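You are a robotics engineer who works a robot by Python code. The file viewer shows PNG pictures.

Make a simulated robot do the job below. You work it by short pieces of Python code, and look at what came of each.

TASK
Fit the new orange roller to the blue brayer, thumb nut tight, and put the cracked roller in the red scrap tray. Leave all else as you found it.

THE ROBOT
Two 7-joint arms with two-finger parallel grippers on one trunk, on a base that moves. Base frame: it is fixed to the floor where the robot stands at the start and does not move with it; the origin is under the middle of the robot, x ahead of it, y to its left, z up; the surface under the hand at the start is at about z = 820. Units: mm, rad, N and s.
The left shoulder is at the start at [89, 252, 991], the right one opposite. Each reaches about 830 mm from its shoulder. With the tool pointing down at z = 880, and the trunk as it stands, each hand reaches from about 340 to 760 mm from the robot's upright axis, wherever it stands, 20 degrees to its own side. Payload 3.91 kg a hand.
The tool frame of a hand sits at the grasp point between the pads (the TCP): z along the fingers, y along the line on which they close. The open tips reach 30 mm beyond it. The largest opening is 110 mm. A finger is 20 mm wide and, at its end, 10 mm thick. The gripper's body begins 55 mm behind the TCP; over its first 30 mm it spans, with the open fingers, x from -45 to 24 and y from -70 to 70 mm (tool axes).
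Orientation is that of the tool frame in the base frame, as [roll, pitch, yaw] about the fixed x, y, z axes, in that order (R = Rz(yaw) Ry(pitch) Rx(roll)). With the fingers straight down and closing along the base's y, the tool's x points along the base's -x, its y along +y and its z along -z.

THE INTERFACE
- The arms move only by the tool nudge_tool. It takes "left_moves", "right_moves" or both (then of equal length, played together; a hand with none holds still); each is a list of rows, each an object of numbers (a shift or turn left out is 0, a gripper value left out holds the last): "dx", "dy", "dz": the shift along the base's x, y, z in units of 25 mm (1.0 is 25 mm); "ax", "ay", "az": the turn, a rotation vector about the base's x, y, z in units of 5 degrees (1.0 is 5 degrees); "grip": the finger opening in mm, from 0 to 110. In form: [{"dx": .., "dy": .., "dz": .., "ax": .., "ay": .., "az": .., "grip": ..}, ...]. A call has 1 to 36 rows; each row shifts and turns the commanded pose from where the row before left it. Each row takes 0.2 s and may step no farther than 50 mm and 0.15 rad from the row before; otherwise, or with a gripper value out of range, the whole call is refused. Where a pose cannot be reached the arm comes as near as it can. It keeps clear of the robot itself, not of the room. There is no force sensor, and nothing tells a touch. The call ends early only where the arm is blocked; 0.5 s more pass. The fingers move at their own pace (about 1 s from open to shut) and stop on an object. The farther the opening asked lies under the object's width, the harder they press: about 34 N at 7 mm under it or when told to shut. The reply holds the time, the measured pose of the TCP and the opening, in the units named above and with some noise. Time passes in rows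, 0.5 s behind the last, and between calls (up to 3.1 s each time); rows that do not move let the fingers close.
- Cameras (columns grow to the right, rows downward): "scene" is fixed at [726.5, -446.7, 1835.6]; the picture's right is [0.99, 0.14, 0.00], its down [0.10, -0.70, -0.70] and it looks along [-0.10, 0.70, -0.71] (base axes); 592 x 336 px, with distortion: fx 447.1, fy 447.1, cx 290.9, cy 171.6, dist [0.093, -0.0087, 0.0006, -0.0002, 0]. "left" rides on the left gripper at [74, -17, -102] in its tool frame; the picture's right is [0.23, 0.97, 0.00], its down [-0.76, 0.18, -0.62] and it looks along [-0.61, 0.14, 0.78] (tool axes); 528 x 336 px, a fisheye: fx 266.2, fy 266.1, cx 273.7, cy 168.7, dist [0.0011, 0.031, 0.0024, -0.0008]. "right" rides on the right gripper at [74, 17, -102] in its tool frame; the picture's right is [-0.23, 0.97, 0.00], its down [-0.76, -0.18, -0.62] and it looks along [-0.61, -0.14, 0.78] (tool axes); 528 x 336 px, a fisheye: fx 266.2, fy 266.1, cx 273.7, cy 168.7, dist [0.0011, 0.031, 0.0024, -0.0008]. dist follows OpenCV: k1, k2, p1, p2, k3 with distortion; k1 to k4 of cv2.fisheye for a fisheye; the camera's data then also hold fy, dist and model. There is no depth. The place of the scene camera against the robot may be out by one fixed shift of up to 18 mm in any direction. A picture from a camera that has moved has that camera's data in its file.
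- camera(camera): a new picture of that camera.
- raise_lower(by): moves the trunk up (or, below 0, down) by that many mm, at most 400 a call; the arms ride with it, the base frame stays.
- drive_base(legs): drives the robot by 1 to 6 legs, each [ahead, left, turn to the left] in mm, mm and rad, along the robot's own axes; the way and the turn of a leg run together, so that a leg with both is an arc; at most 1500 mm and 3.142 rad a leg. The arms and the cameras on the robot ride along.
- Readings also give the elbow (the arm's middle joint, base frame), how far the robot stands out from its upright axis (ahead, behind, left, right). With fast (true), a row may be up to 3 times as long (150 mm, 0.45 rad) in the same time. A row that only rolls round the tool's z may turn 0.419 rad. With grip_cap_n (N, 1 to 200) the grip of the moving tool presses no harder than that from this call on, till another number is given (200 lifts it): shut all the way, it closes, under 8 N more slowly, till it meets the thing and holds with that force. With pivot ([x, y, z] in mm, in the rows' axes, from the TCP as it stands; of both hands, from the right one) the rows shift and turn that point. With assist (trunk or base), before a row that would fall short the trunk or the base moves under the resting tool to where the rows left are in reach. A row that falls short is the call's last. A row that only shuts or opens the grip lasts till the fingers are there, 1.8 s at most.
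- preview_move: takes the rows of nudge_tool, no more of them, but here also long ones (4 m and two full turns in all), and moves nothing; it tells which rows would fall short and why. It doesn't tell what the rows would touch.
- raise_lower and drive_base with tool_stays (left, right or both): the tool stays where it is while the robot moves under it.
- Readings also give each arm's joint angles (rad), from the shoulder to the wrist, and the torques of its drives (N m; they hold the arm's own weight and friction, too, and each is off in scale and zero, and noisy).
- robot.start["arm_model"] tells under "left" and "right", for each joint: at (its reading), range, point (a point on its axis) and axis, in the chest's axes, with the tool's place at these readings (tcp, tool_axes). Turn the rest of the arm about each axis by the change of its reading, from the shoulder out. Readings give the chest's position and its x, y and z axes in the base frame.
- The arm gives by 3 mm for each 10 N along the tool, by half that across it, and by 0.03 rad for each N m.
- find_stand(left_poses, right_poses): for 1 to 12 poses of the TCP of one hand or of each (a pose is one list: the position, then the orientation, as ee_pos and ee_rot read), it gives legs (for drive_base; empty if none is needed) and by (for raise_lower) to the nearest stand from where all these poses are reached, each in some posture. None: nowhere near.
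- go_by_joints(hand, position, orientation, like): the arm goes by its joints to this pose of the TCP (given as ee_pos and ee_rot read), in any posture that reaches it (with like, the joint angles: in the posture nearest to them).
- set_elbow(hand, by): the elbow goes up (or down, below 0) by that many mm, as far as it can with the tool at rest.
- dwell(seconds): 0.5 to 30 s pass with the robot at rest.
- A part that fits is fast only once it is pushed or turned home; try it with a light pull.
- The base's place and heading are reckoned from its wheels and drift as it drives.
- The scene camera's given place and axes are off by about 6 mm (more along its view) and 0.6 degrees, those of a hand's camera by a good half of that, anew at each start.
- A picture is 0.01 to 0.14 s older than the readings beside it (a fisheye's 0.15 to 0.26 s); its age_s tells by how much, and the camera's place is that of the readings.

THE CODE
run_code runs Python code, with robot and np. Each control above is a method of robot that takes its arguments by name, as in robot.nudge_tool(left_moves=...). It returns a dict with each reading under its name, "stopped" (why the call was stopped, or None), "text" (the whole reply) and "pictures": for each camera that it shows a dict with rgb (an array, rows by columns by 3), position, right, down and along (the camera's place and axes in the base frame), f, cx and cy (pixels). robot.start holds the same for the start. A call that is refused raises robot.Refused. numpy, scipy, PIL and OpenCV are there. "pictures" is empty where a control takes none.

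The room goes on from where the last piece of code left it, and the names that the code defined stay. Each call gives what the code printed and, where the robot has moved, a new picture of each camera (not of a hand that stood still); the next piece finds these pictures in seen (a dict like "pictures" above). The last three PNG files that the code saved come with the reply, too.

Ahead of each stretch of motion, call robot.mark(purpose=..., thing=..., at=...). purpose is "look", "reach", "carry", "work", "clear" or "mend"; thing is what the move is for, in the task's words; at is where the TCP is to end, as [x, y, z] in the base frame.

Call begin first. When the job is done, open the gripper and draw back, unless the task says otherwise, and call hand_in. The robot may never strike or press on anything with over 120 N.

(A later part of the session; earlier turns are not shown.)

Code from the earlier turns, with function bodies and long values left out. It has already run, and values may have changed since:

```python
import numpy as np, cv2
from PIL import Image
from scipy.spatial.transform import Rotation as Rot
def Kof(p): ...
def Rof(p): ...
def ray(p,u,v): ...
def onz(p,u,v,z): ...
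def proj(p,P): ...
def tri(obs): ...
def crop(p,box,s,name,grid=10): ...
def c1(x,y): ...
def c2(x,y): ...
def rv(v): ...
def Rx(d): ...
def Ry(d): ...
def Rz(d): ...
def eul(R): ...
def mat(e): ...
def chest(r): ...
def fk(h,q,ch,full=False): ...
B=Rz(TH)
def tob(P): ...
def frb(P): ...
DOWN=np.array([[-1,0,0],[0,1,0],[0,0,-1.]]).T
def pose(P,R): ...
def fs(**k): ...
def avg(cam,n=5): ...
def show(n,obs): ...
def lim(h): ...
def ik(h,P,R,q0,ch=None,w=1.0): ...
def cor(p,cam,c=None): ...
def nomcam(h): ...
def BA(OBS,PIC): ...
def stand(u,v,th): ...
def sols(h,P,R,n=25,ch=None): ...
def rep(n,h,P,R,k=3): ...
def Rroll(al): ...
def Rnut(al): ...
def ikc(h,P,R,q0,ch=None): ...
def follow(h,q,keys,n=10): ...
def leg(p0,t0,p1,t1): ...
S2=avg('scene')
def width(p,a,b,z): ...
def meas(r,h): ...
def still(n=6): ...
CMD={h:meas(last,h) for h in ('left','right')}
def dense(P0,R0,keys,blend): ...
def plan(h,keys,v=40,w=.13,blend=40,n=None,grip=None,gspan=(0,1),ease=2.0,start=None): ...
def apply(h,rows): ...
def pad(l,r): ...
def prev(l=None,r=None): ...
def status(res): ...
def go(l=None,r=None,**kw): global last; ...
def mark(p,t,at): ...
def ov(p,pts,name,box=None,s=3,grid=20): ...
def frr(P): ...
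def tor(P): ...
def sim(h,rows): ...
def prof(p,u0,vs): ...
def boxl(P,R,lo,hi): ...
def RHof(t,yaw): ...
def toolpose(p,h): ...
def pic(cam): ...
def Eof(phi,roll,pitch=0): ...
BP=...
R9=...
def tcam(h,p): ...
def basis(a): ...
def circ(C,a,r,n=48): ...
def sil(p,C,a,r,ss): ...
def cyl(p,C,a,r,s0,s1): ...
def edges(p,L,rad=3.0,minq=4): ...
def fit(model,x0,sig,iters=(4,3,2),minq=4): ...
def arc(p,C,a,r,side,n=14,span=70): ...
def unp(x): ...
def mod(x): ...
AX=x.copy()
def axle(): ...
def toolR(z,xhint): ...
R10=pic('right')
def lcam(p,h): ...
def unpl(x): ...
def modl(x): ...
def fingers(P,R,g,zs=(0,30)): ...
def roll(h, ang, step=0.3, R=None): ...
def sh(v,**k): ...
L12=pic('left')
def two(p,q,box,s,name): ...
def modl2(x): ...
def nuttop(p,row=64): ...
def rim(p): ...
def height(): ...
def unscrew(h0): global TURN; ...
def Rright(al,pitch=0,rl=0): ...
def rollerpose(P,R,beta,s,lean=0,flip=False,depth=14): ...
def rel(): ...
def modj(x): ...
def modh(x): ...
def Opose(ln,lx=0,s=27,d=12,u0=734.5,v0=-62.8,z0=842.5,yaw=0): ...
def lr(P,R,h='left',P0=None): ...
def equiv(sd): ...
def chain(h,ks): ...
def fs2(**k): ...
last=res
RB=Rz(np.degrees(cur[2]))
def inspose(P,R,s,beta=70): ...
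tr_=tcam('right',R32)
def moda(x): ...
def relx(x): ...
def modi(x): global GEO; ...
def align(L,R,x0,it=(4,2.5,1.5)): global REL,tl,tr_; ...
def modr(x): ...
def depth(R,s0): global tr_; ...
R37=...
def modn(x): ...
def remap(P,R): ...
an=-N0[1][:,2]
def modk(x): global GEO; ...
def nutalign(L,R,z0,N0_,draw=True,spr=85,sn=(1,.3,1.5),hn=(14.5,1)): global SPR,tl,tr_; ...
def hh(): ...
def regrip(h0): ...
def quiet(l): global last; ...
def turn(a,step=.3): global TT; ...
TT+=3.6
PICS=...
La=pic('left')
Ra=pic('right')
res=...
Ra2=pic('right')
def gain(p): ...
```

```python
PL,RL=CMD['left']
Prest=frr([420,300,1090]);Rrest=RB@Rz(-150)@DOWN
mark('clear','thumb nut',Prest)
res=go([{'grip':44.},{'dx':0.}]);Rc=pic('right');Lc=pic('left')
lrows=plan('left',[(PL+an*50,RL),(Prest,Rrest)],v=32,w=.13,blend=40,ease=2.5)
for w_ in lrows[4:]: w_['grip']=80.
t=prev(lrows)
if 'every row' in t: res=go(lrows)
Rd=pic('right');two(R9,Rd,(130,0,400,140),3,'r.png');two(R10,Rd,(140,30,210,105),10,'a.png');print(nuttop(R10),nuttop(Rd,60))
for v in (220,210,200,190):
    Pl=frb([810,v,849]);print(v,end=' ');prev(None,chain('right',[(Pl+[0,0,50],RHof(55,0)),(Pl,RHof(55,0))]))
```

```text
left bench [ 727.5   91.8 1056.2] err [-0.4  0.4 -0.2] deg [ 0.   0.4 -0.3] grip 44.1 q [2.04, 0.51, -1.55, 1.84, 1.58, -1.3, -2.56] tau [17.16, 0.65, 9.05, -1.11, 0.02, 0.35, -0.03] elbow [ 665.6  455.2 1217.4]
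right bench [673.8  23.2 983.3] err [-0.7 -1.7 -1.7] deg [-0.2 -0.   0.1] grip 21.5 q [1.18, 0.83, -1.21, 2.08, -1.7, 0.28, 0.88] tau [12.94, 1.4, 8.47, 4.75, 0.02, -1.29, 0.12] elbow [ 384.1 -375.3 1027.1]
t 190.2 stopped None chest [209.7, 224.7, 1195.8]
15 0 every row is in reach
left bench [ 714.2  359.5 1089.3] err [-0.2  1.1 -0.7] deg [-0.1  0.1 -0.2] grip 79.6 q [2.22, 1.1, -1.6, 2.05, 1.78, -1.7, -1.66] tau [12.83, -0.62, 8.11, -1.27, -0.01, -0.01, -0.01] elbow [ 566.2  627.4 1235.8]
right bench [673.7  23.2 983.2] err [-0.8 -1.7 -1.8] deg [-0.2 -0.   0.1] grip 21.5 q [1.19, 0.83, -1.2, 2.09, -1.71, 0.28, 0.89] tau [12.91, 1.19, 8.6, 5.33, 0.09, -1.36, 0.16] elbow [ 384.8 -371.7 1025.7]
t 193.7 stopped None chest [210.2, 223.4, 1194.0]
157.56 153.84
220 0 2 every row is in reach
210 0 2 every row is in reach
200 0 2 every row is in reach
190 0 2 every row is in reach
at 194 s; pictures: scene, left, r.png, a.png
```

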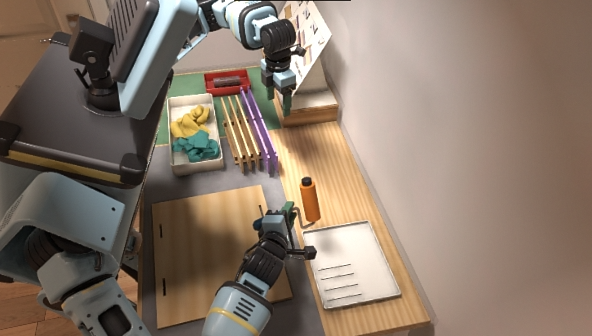

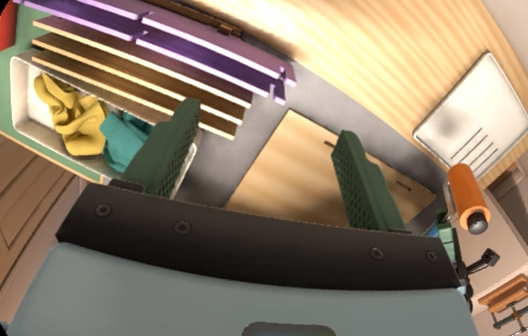

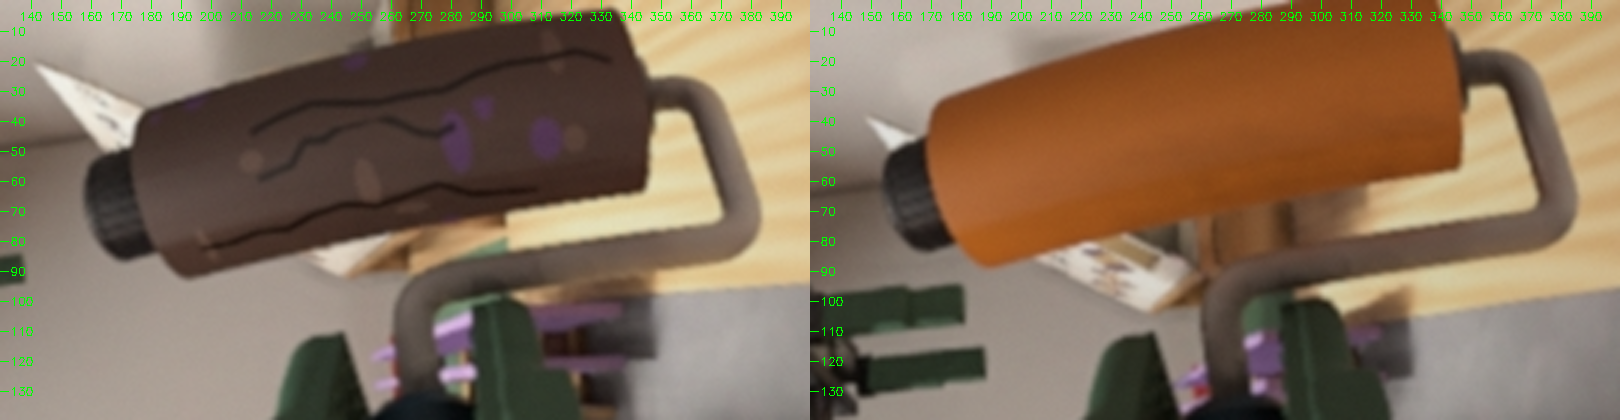

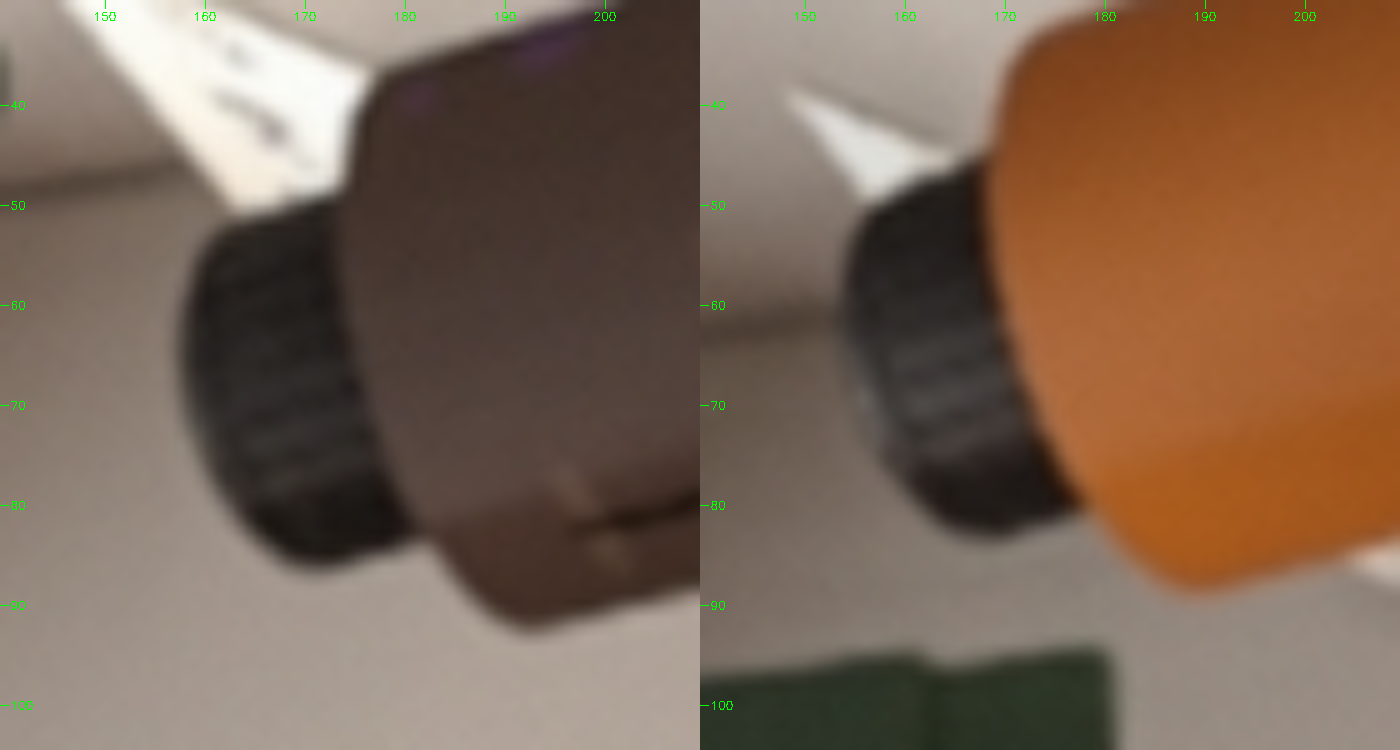

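```python
def modf(x):
    C,a=unp(x);p=tr_
    return [(p,L) for L in sil(p,C,a,20,np.linspace(-96,-4,18))]+[(p,L) for L in sil(p,C,a,12.6,np.linspace(8,13,4))]+[(p,arc(p,C,a,20,1)),(p,arc(p,C-a*100,a,20,1)),(p,arc(p,C+a*x[5],a,12.6,1))]
def bfit(R,x0):
    global tr_
    tr_=tcam('right',R);x=fit(modf,x0,np.array([5,5,5,5,5,2]),iters=(8,4,2));print(x.round(2).tolist());return x
xo=bfit(R10,list(AX[:5])+[15]);xf=bfit(Rd,[39,-50,65,1.5,0,15])
Pl=frb([812,218,849]);Rl=RHof(55,0.5);hover=Pl+[0,0,32]
rows=plan('right',[(Pl+frb([-25,-20,85]),rv(Rot.from_matrix(CMD['right'][1]@Rl.T).as_rotvec()*.1)@Rl),(hover,Rl)],v=24,w=.10,blend=60,ease=3)+[{'dx':0.}]
print([int((P+BP@R.T)[:,2].min()) for P,R in sim('right',rows)])
t=prev(None,rows)
if 'every row' in t:
    mark('carry','blue brayer',Pl);res=go(None,rows);Re=pic('right');xe=bfit(Re,list(xf))
    P,R=meas(res,'right');C,a=unp(xe);print('roller ends',tob(P+R@C),tob(P+R@(C-100*a)))
    C0,a0=unp(xo);print('as at the grasp',tob(P+R@C0),tob(P+R@(C0-100*a0)))
```

```text
n 88 med 0.17 sd [0.17, 0.07, 0.45, 0.3, 1.04, 0.3]
[36.12, -48.64, 68.37, 2.8, 0.56, 15.48]
n 81 med 0.22 sd [0.14, 0.08, 0.46, 0.43, 1.46, 0.31]
[40.19, -48.47, 64.89, 0.69, 2.02, 15.05]
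[916, 915, 911, 908, 905, 902, 901, 900, 900, 901, 902, 904, 906, 909, 912, 911, 893, 877, 867, 863, 863]
0 21 every row is in reach
left bench [ 714.3  359.6 1089.3] err [-0.2  1.2 -0.7] deg [-0.1  0.1 -0.3] grip 79.6 q [2.22, 1.1, -1.6, 2.05, 1.78, -1.7, -1.66] tau [12.38, -0.75, 8.38, -1.63, 0.08, 0.09, 0.04] elbow [ 563.6  625.6 1234.1]
right bench [809.4 219.3 880.8] err [-2.6  1.3 -0.2] deg [-0.  -0.4 -0.4] grip 21.5 q [1.44, -0.17, -1.18, 0.69, -1.32, 1.02, -1.3] tau [19.96, -5.27, 4.9, 5.85, 0.97, -0.39, 0.19] elbow [ 544.1  -89.2 1044.6]
t 198.2 stopped None chest [210.2, 223.5, 1194.0]
n 76 med 0.24 sd [0.15, 0.09, 0.4, 0.47, 1.37, 0.28]
[40.12, -48.37, 64.9, -0.7, 3.24, 15.28]
roller ends [760.9 295.4 876. ] [860.8 293.4 879.2]
as at the grasp [760.6 296.  870.7] [860.6 294.1 869.5]
at 198 s; pictures: scene, right
```

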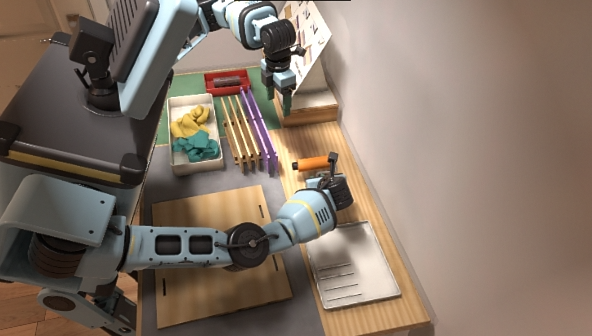

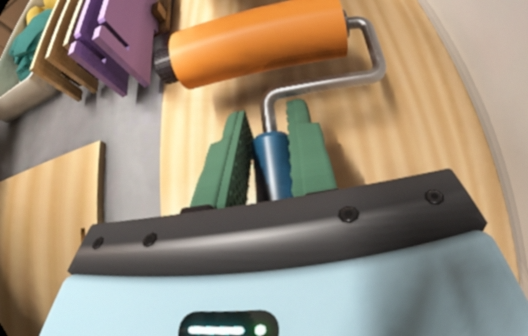

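```python
xm=(xe+xf)/2;C,a=unp(xm);Pc,Rc_=CMD['right']
Rl=B@Ry(1.6)@Rz(1.0)@Rx(-4.0)@B.T@Rc_
Rm=rv(B@np.radians([0,-.4,-.4]))@Rl
mid=Rm@(C-50*a);print('axle dir',(B.T@Rm@a).round(3).tolist(),'mid',B.T@mid)
Pl=frb([813,295,839.3])-mid+frb([1.5,-1,.5]);print(tob(Pl),'tips',min((Pl+Rm@np.array([-10,y,30]))[2] for y in (-21,21)))
rows=plan('right',[(Pl+[0,0,4],Rl)],v=10,w=.03,ease=2)+[sh([0,0,-2.5]),sh([0,0,-1.5]),{'dx':0.}]
t=prev(None,rows)
if 'every row' in t:
    mark('carry','blue brayer',Pl);res=go(None,rows);Rf=pic('right');two(Re,Rf,(130,0,400,200),3,'r.png')
```

```text
axle dir [-1.0, 0.001, 0.005] mid [-0.1 74.7 -8.8]
[814.6 219.3 848.6] tips 821.5031244217315
0 8 right hand would fall short: row 5 (row 5: the arm would meet the robot's body; short by 3.0 mm and 0.0 rad; the last pose is in reach with the trunk moved by -100.0 mm; with assist the robot looks for a place from which the rows are in reach)
at 198 s; pictures: scene
```

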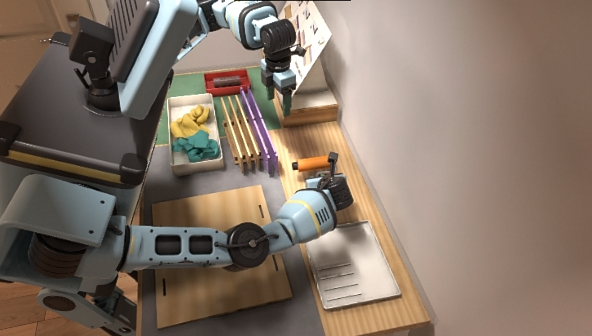

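```python
Pl=Pl+frb([-8,-7,0])
rows=plan('right',[(Pl+[0,0,4],Rl)],v=10,w=.03,ease=2)+[sh([0,0,-2.5]),sh([0,0,-1.5]),{'dx':0.}]
t=prev(None,rows)
if 'every row' in t:
    mark('carry','blue brayer',Pl);res=go(None,rows);Rf=pic('right');two(Re,Rf,(130,0,400,200),3,'r.png')
```

```text
0 8 every row is in reach
left bench [ 713.8  359.8 1089.3] err [-0.6  1.4 -0.7] deg [-0.1  0.1 -0.3] grip 79.6 q [2.22, 1.1, -1.6, 2.05, 1.78, -1.7, -1.66] tau [12.05, -1.42, 8.15, -1.51, 0.04, 0.16, 0.0] elbow [ 563.6  625.6 1234.1]
right bench [806.  213.8 850.8] err [-0.6  1.5  2.2] deg [ 0.  -0.2 -0.2] grip 21.5 q [1.44, -0.23, -1.2, 0.54, -1.33, 1.06, -1.36] tau [15.75, -2.91, 2.45, 2.49, -0.02, -0.1, 0.1] elbow [ 547.1  -68.2 1044.6]
t 199.9 stopped None chest [209.5, 223.4, 1195.0]
at 200 s; pictures: scene, right, r.png
```

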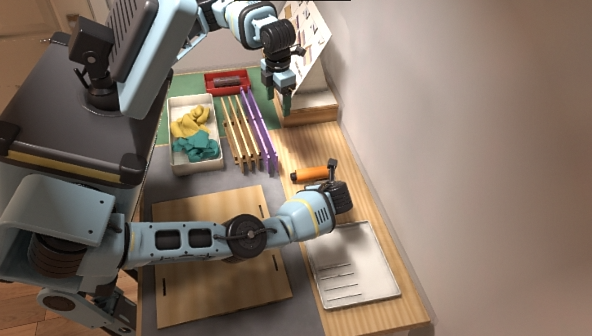

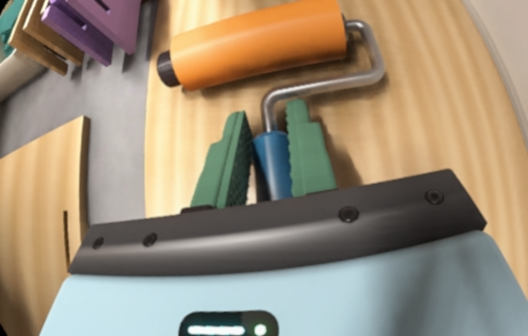

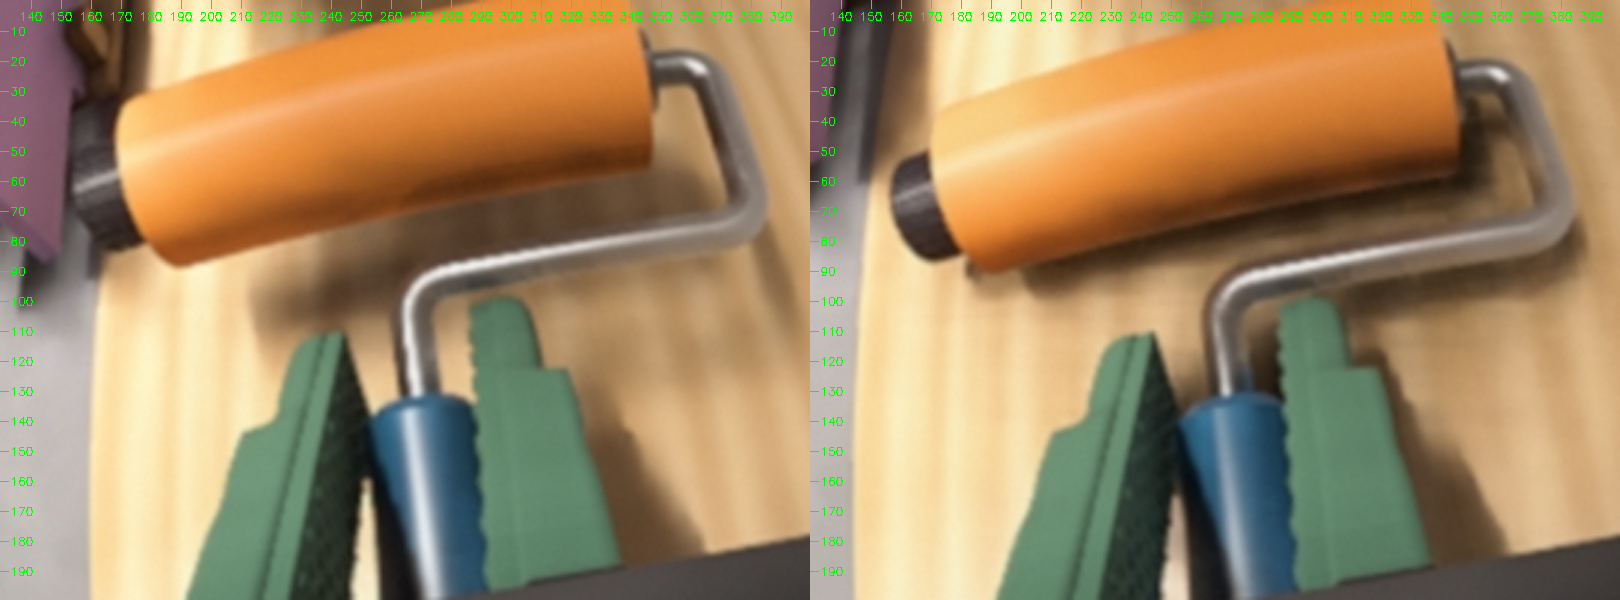

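```python
Pend=frb([690,20,1040]);Rend=B@Rz(-35)@Ry(10)@Rz(0)@Rl@np.eye(3) if False else rv(B@np.radians([0,0,-30]))@Rl
mark('clear','blue brayer',Pend)
res=go(None,[{'grip':50.},{'dx':0.}])
rows=plan('right',[(Pl+frb([-4,-12,60]),Rl),(Pend,Rend)],v=30,blend=40,ease=3)+[{'dx':0.}]
for w_ in rows[5:]: w_['grip']=80.
t=prev(None,rows)
if 'every row' in t: res=go(None,rows)
Sf=pic('scene');Lf=pic('left');Rg_=pic('right')
Image.fromarray(np.hstack([crop(S2,(140,55,440,336),3,'s1.png',0),crop(Sf,(140,55,440,336),3,'s1.png',0)])).save('s1.png')
crop(Rg_,(0,0,528,220),3,'r.png',0);crop(Sf,(195,60,265,100),12,'a.png',0);
```

```text
left bench [ 714.2  359.8 1089.4] err [-0.2  1.3 -0.6] deg [-0.1  0.1 -0.3] grip 79.6 q [2.22, 1.1, -1.6, 2.05, 1.78, -1.7, -1.66] tau [12.07, -1.08, 8.5, -1.38, 0.01, 0.13, -0.01] elbow [ 563.6  625.6 1234.1]
right bench [804.5 211.8 847.1] err [-2.  -0.5 -1.5] deg [ 0.  -0.2 -0.2] grip 49.4 q [1.44, -0.23, -1.2, 0.53, -1.33, 1.06, -1.37] tau [18.38, -5.33, 3.78, 4.24, 0.59, -0.1, 0.19] elbow [ 541.5  -66.5 1043.4]
t 200.9 stopped None chest [210.0, 223.5, 1194.8]
0 15 every row is in reach
left bench [ 714.1  359.8 1089.3] err [-0.3  1.4 -0.7] deg [-0.1  0.1 -0.3] grip 79.6 q [2.21, 1.1, -1.61, 2.05, 1.78, -1.7, -1.67] tau [12.77, -1.44, 8.07, -1.6, 0.04, 0.02, 0.05] elbow [ 566.9  624.8 1234.8]
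right bench [ 685.3   21.6 1039.4] err [-4.7  1.6 -0.6] deg [-0.  -0.1 -0.2] grip 79.7 q [1.56, 0.74, -1.22, 2.09, -1.76, 0.89, 0.02] tau [15.14, 0.65, 7.77, 1.37, 0.07, -0.58, 0.1] elbow [ 450.1 -361.8 1097.3]
t 204.0 stopped None chest [209.3, 224.6, 1196.1]
at 204 s; pictures: scene, right, s1.png, r.png, a.png
```

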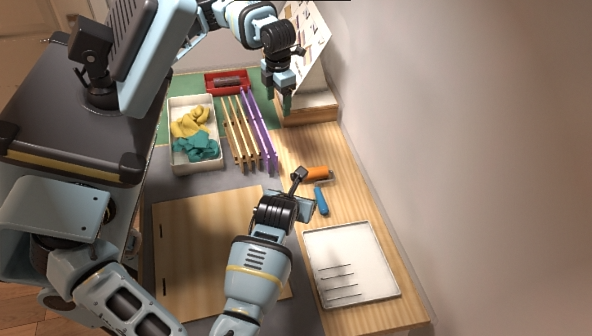

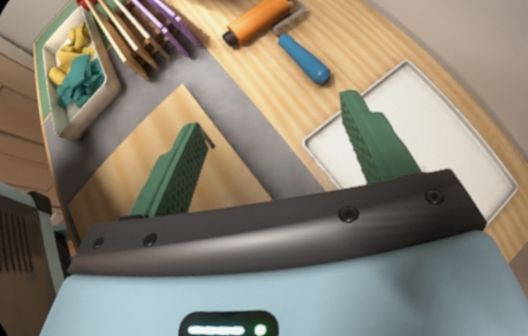

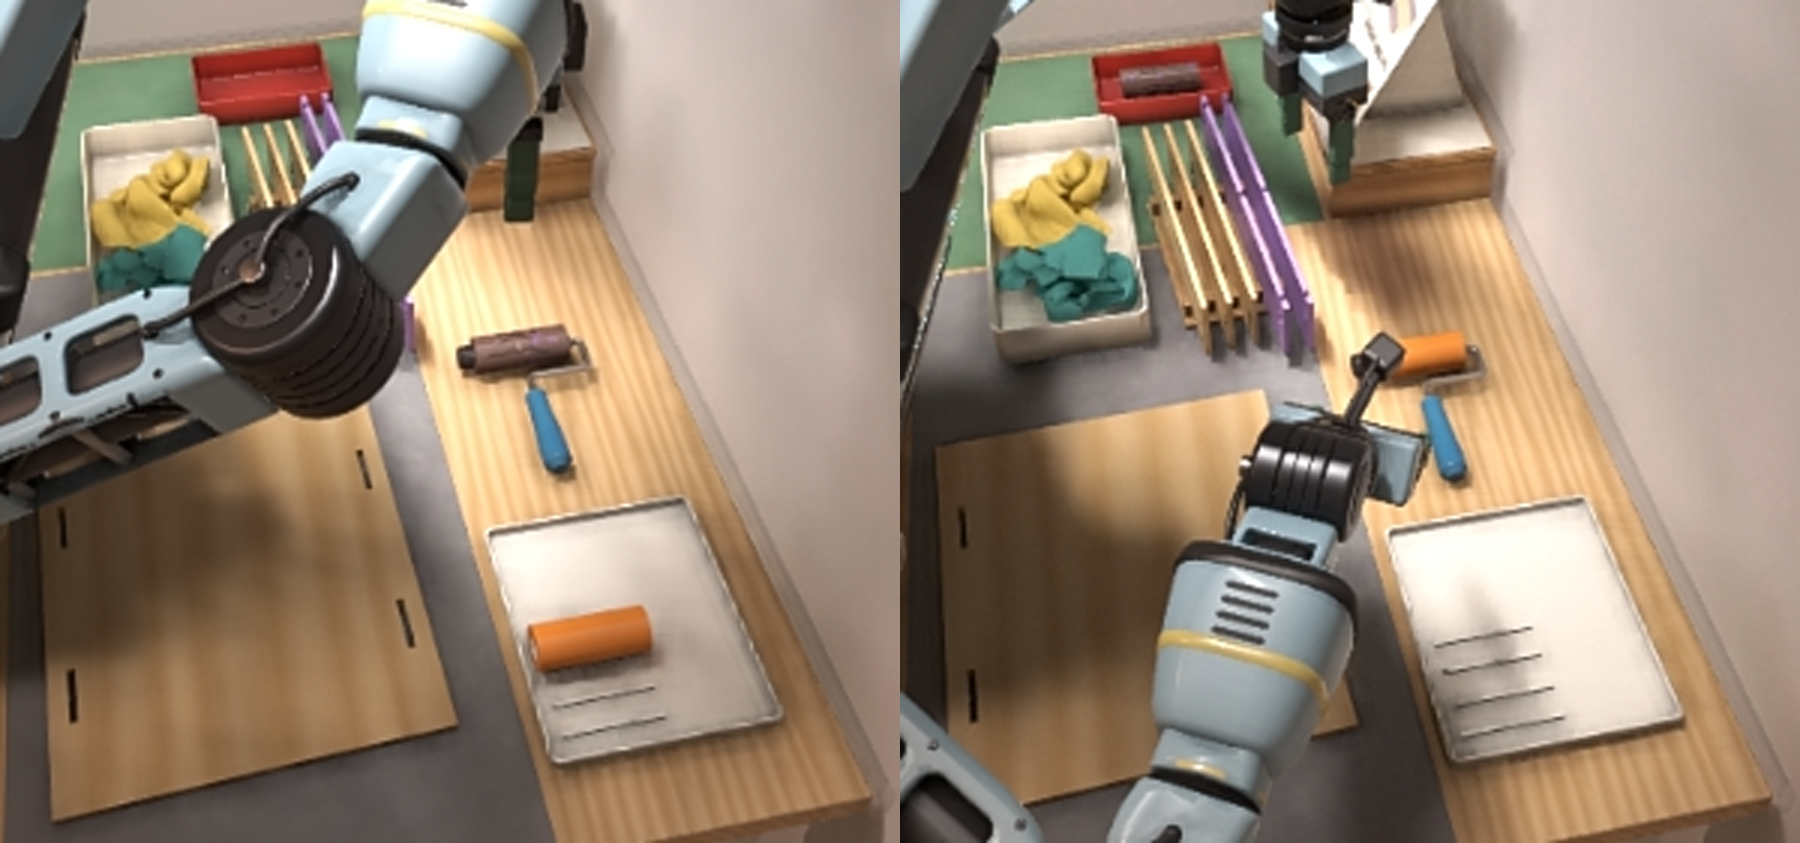

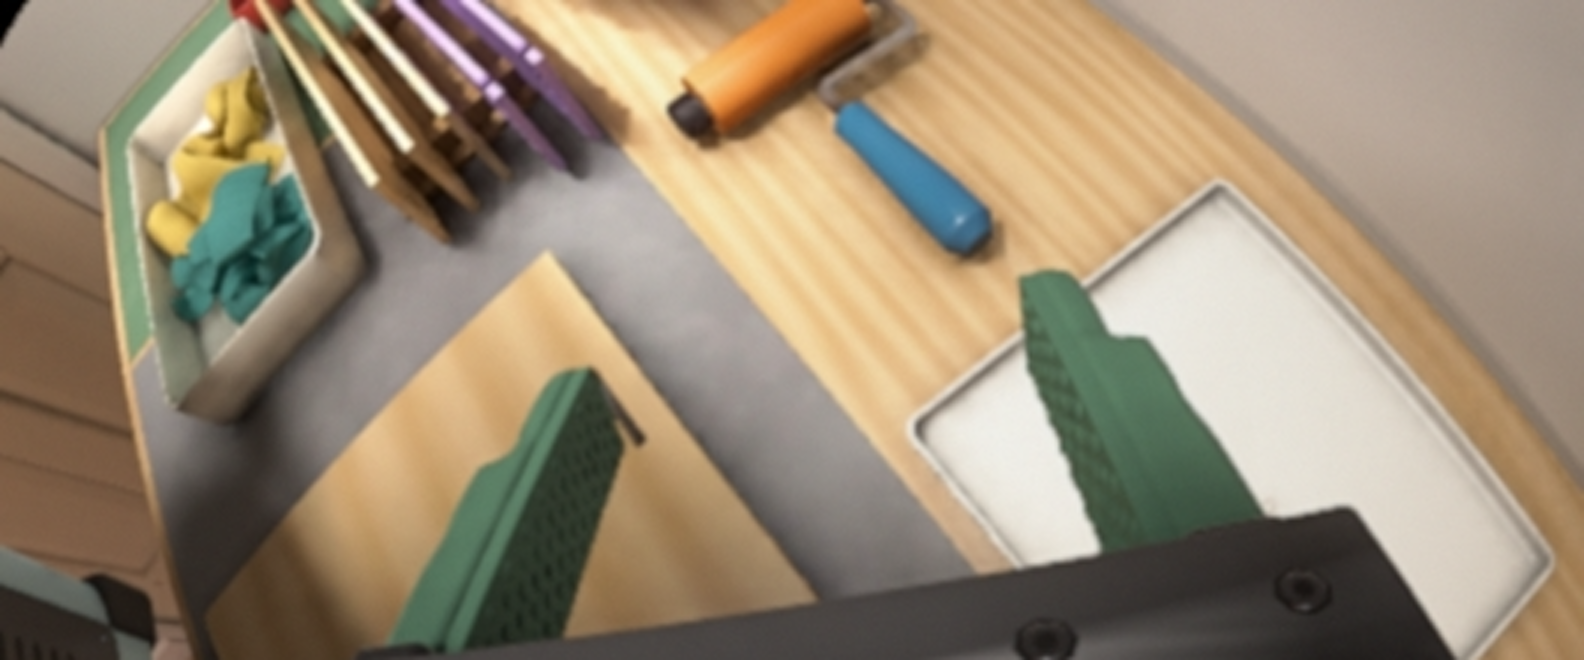

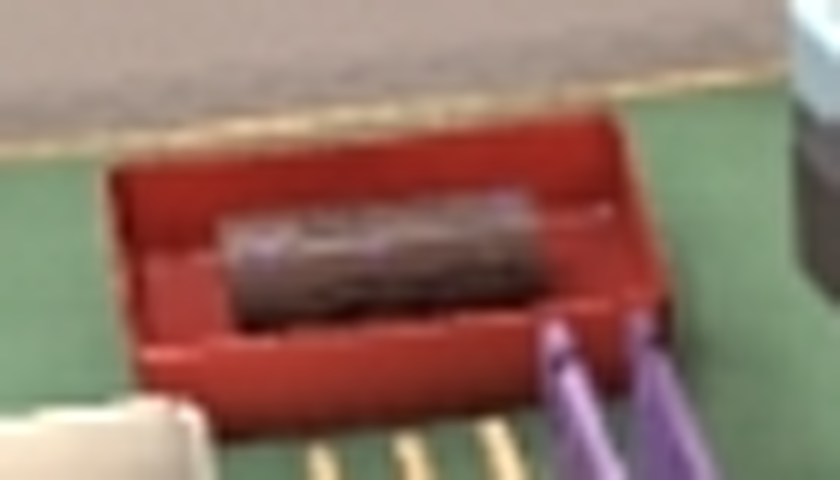

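Request:
hand_in()

```text
Handed in.
```

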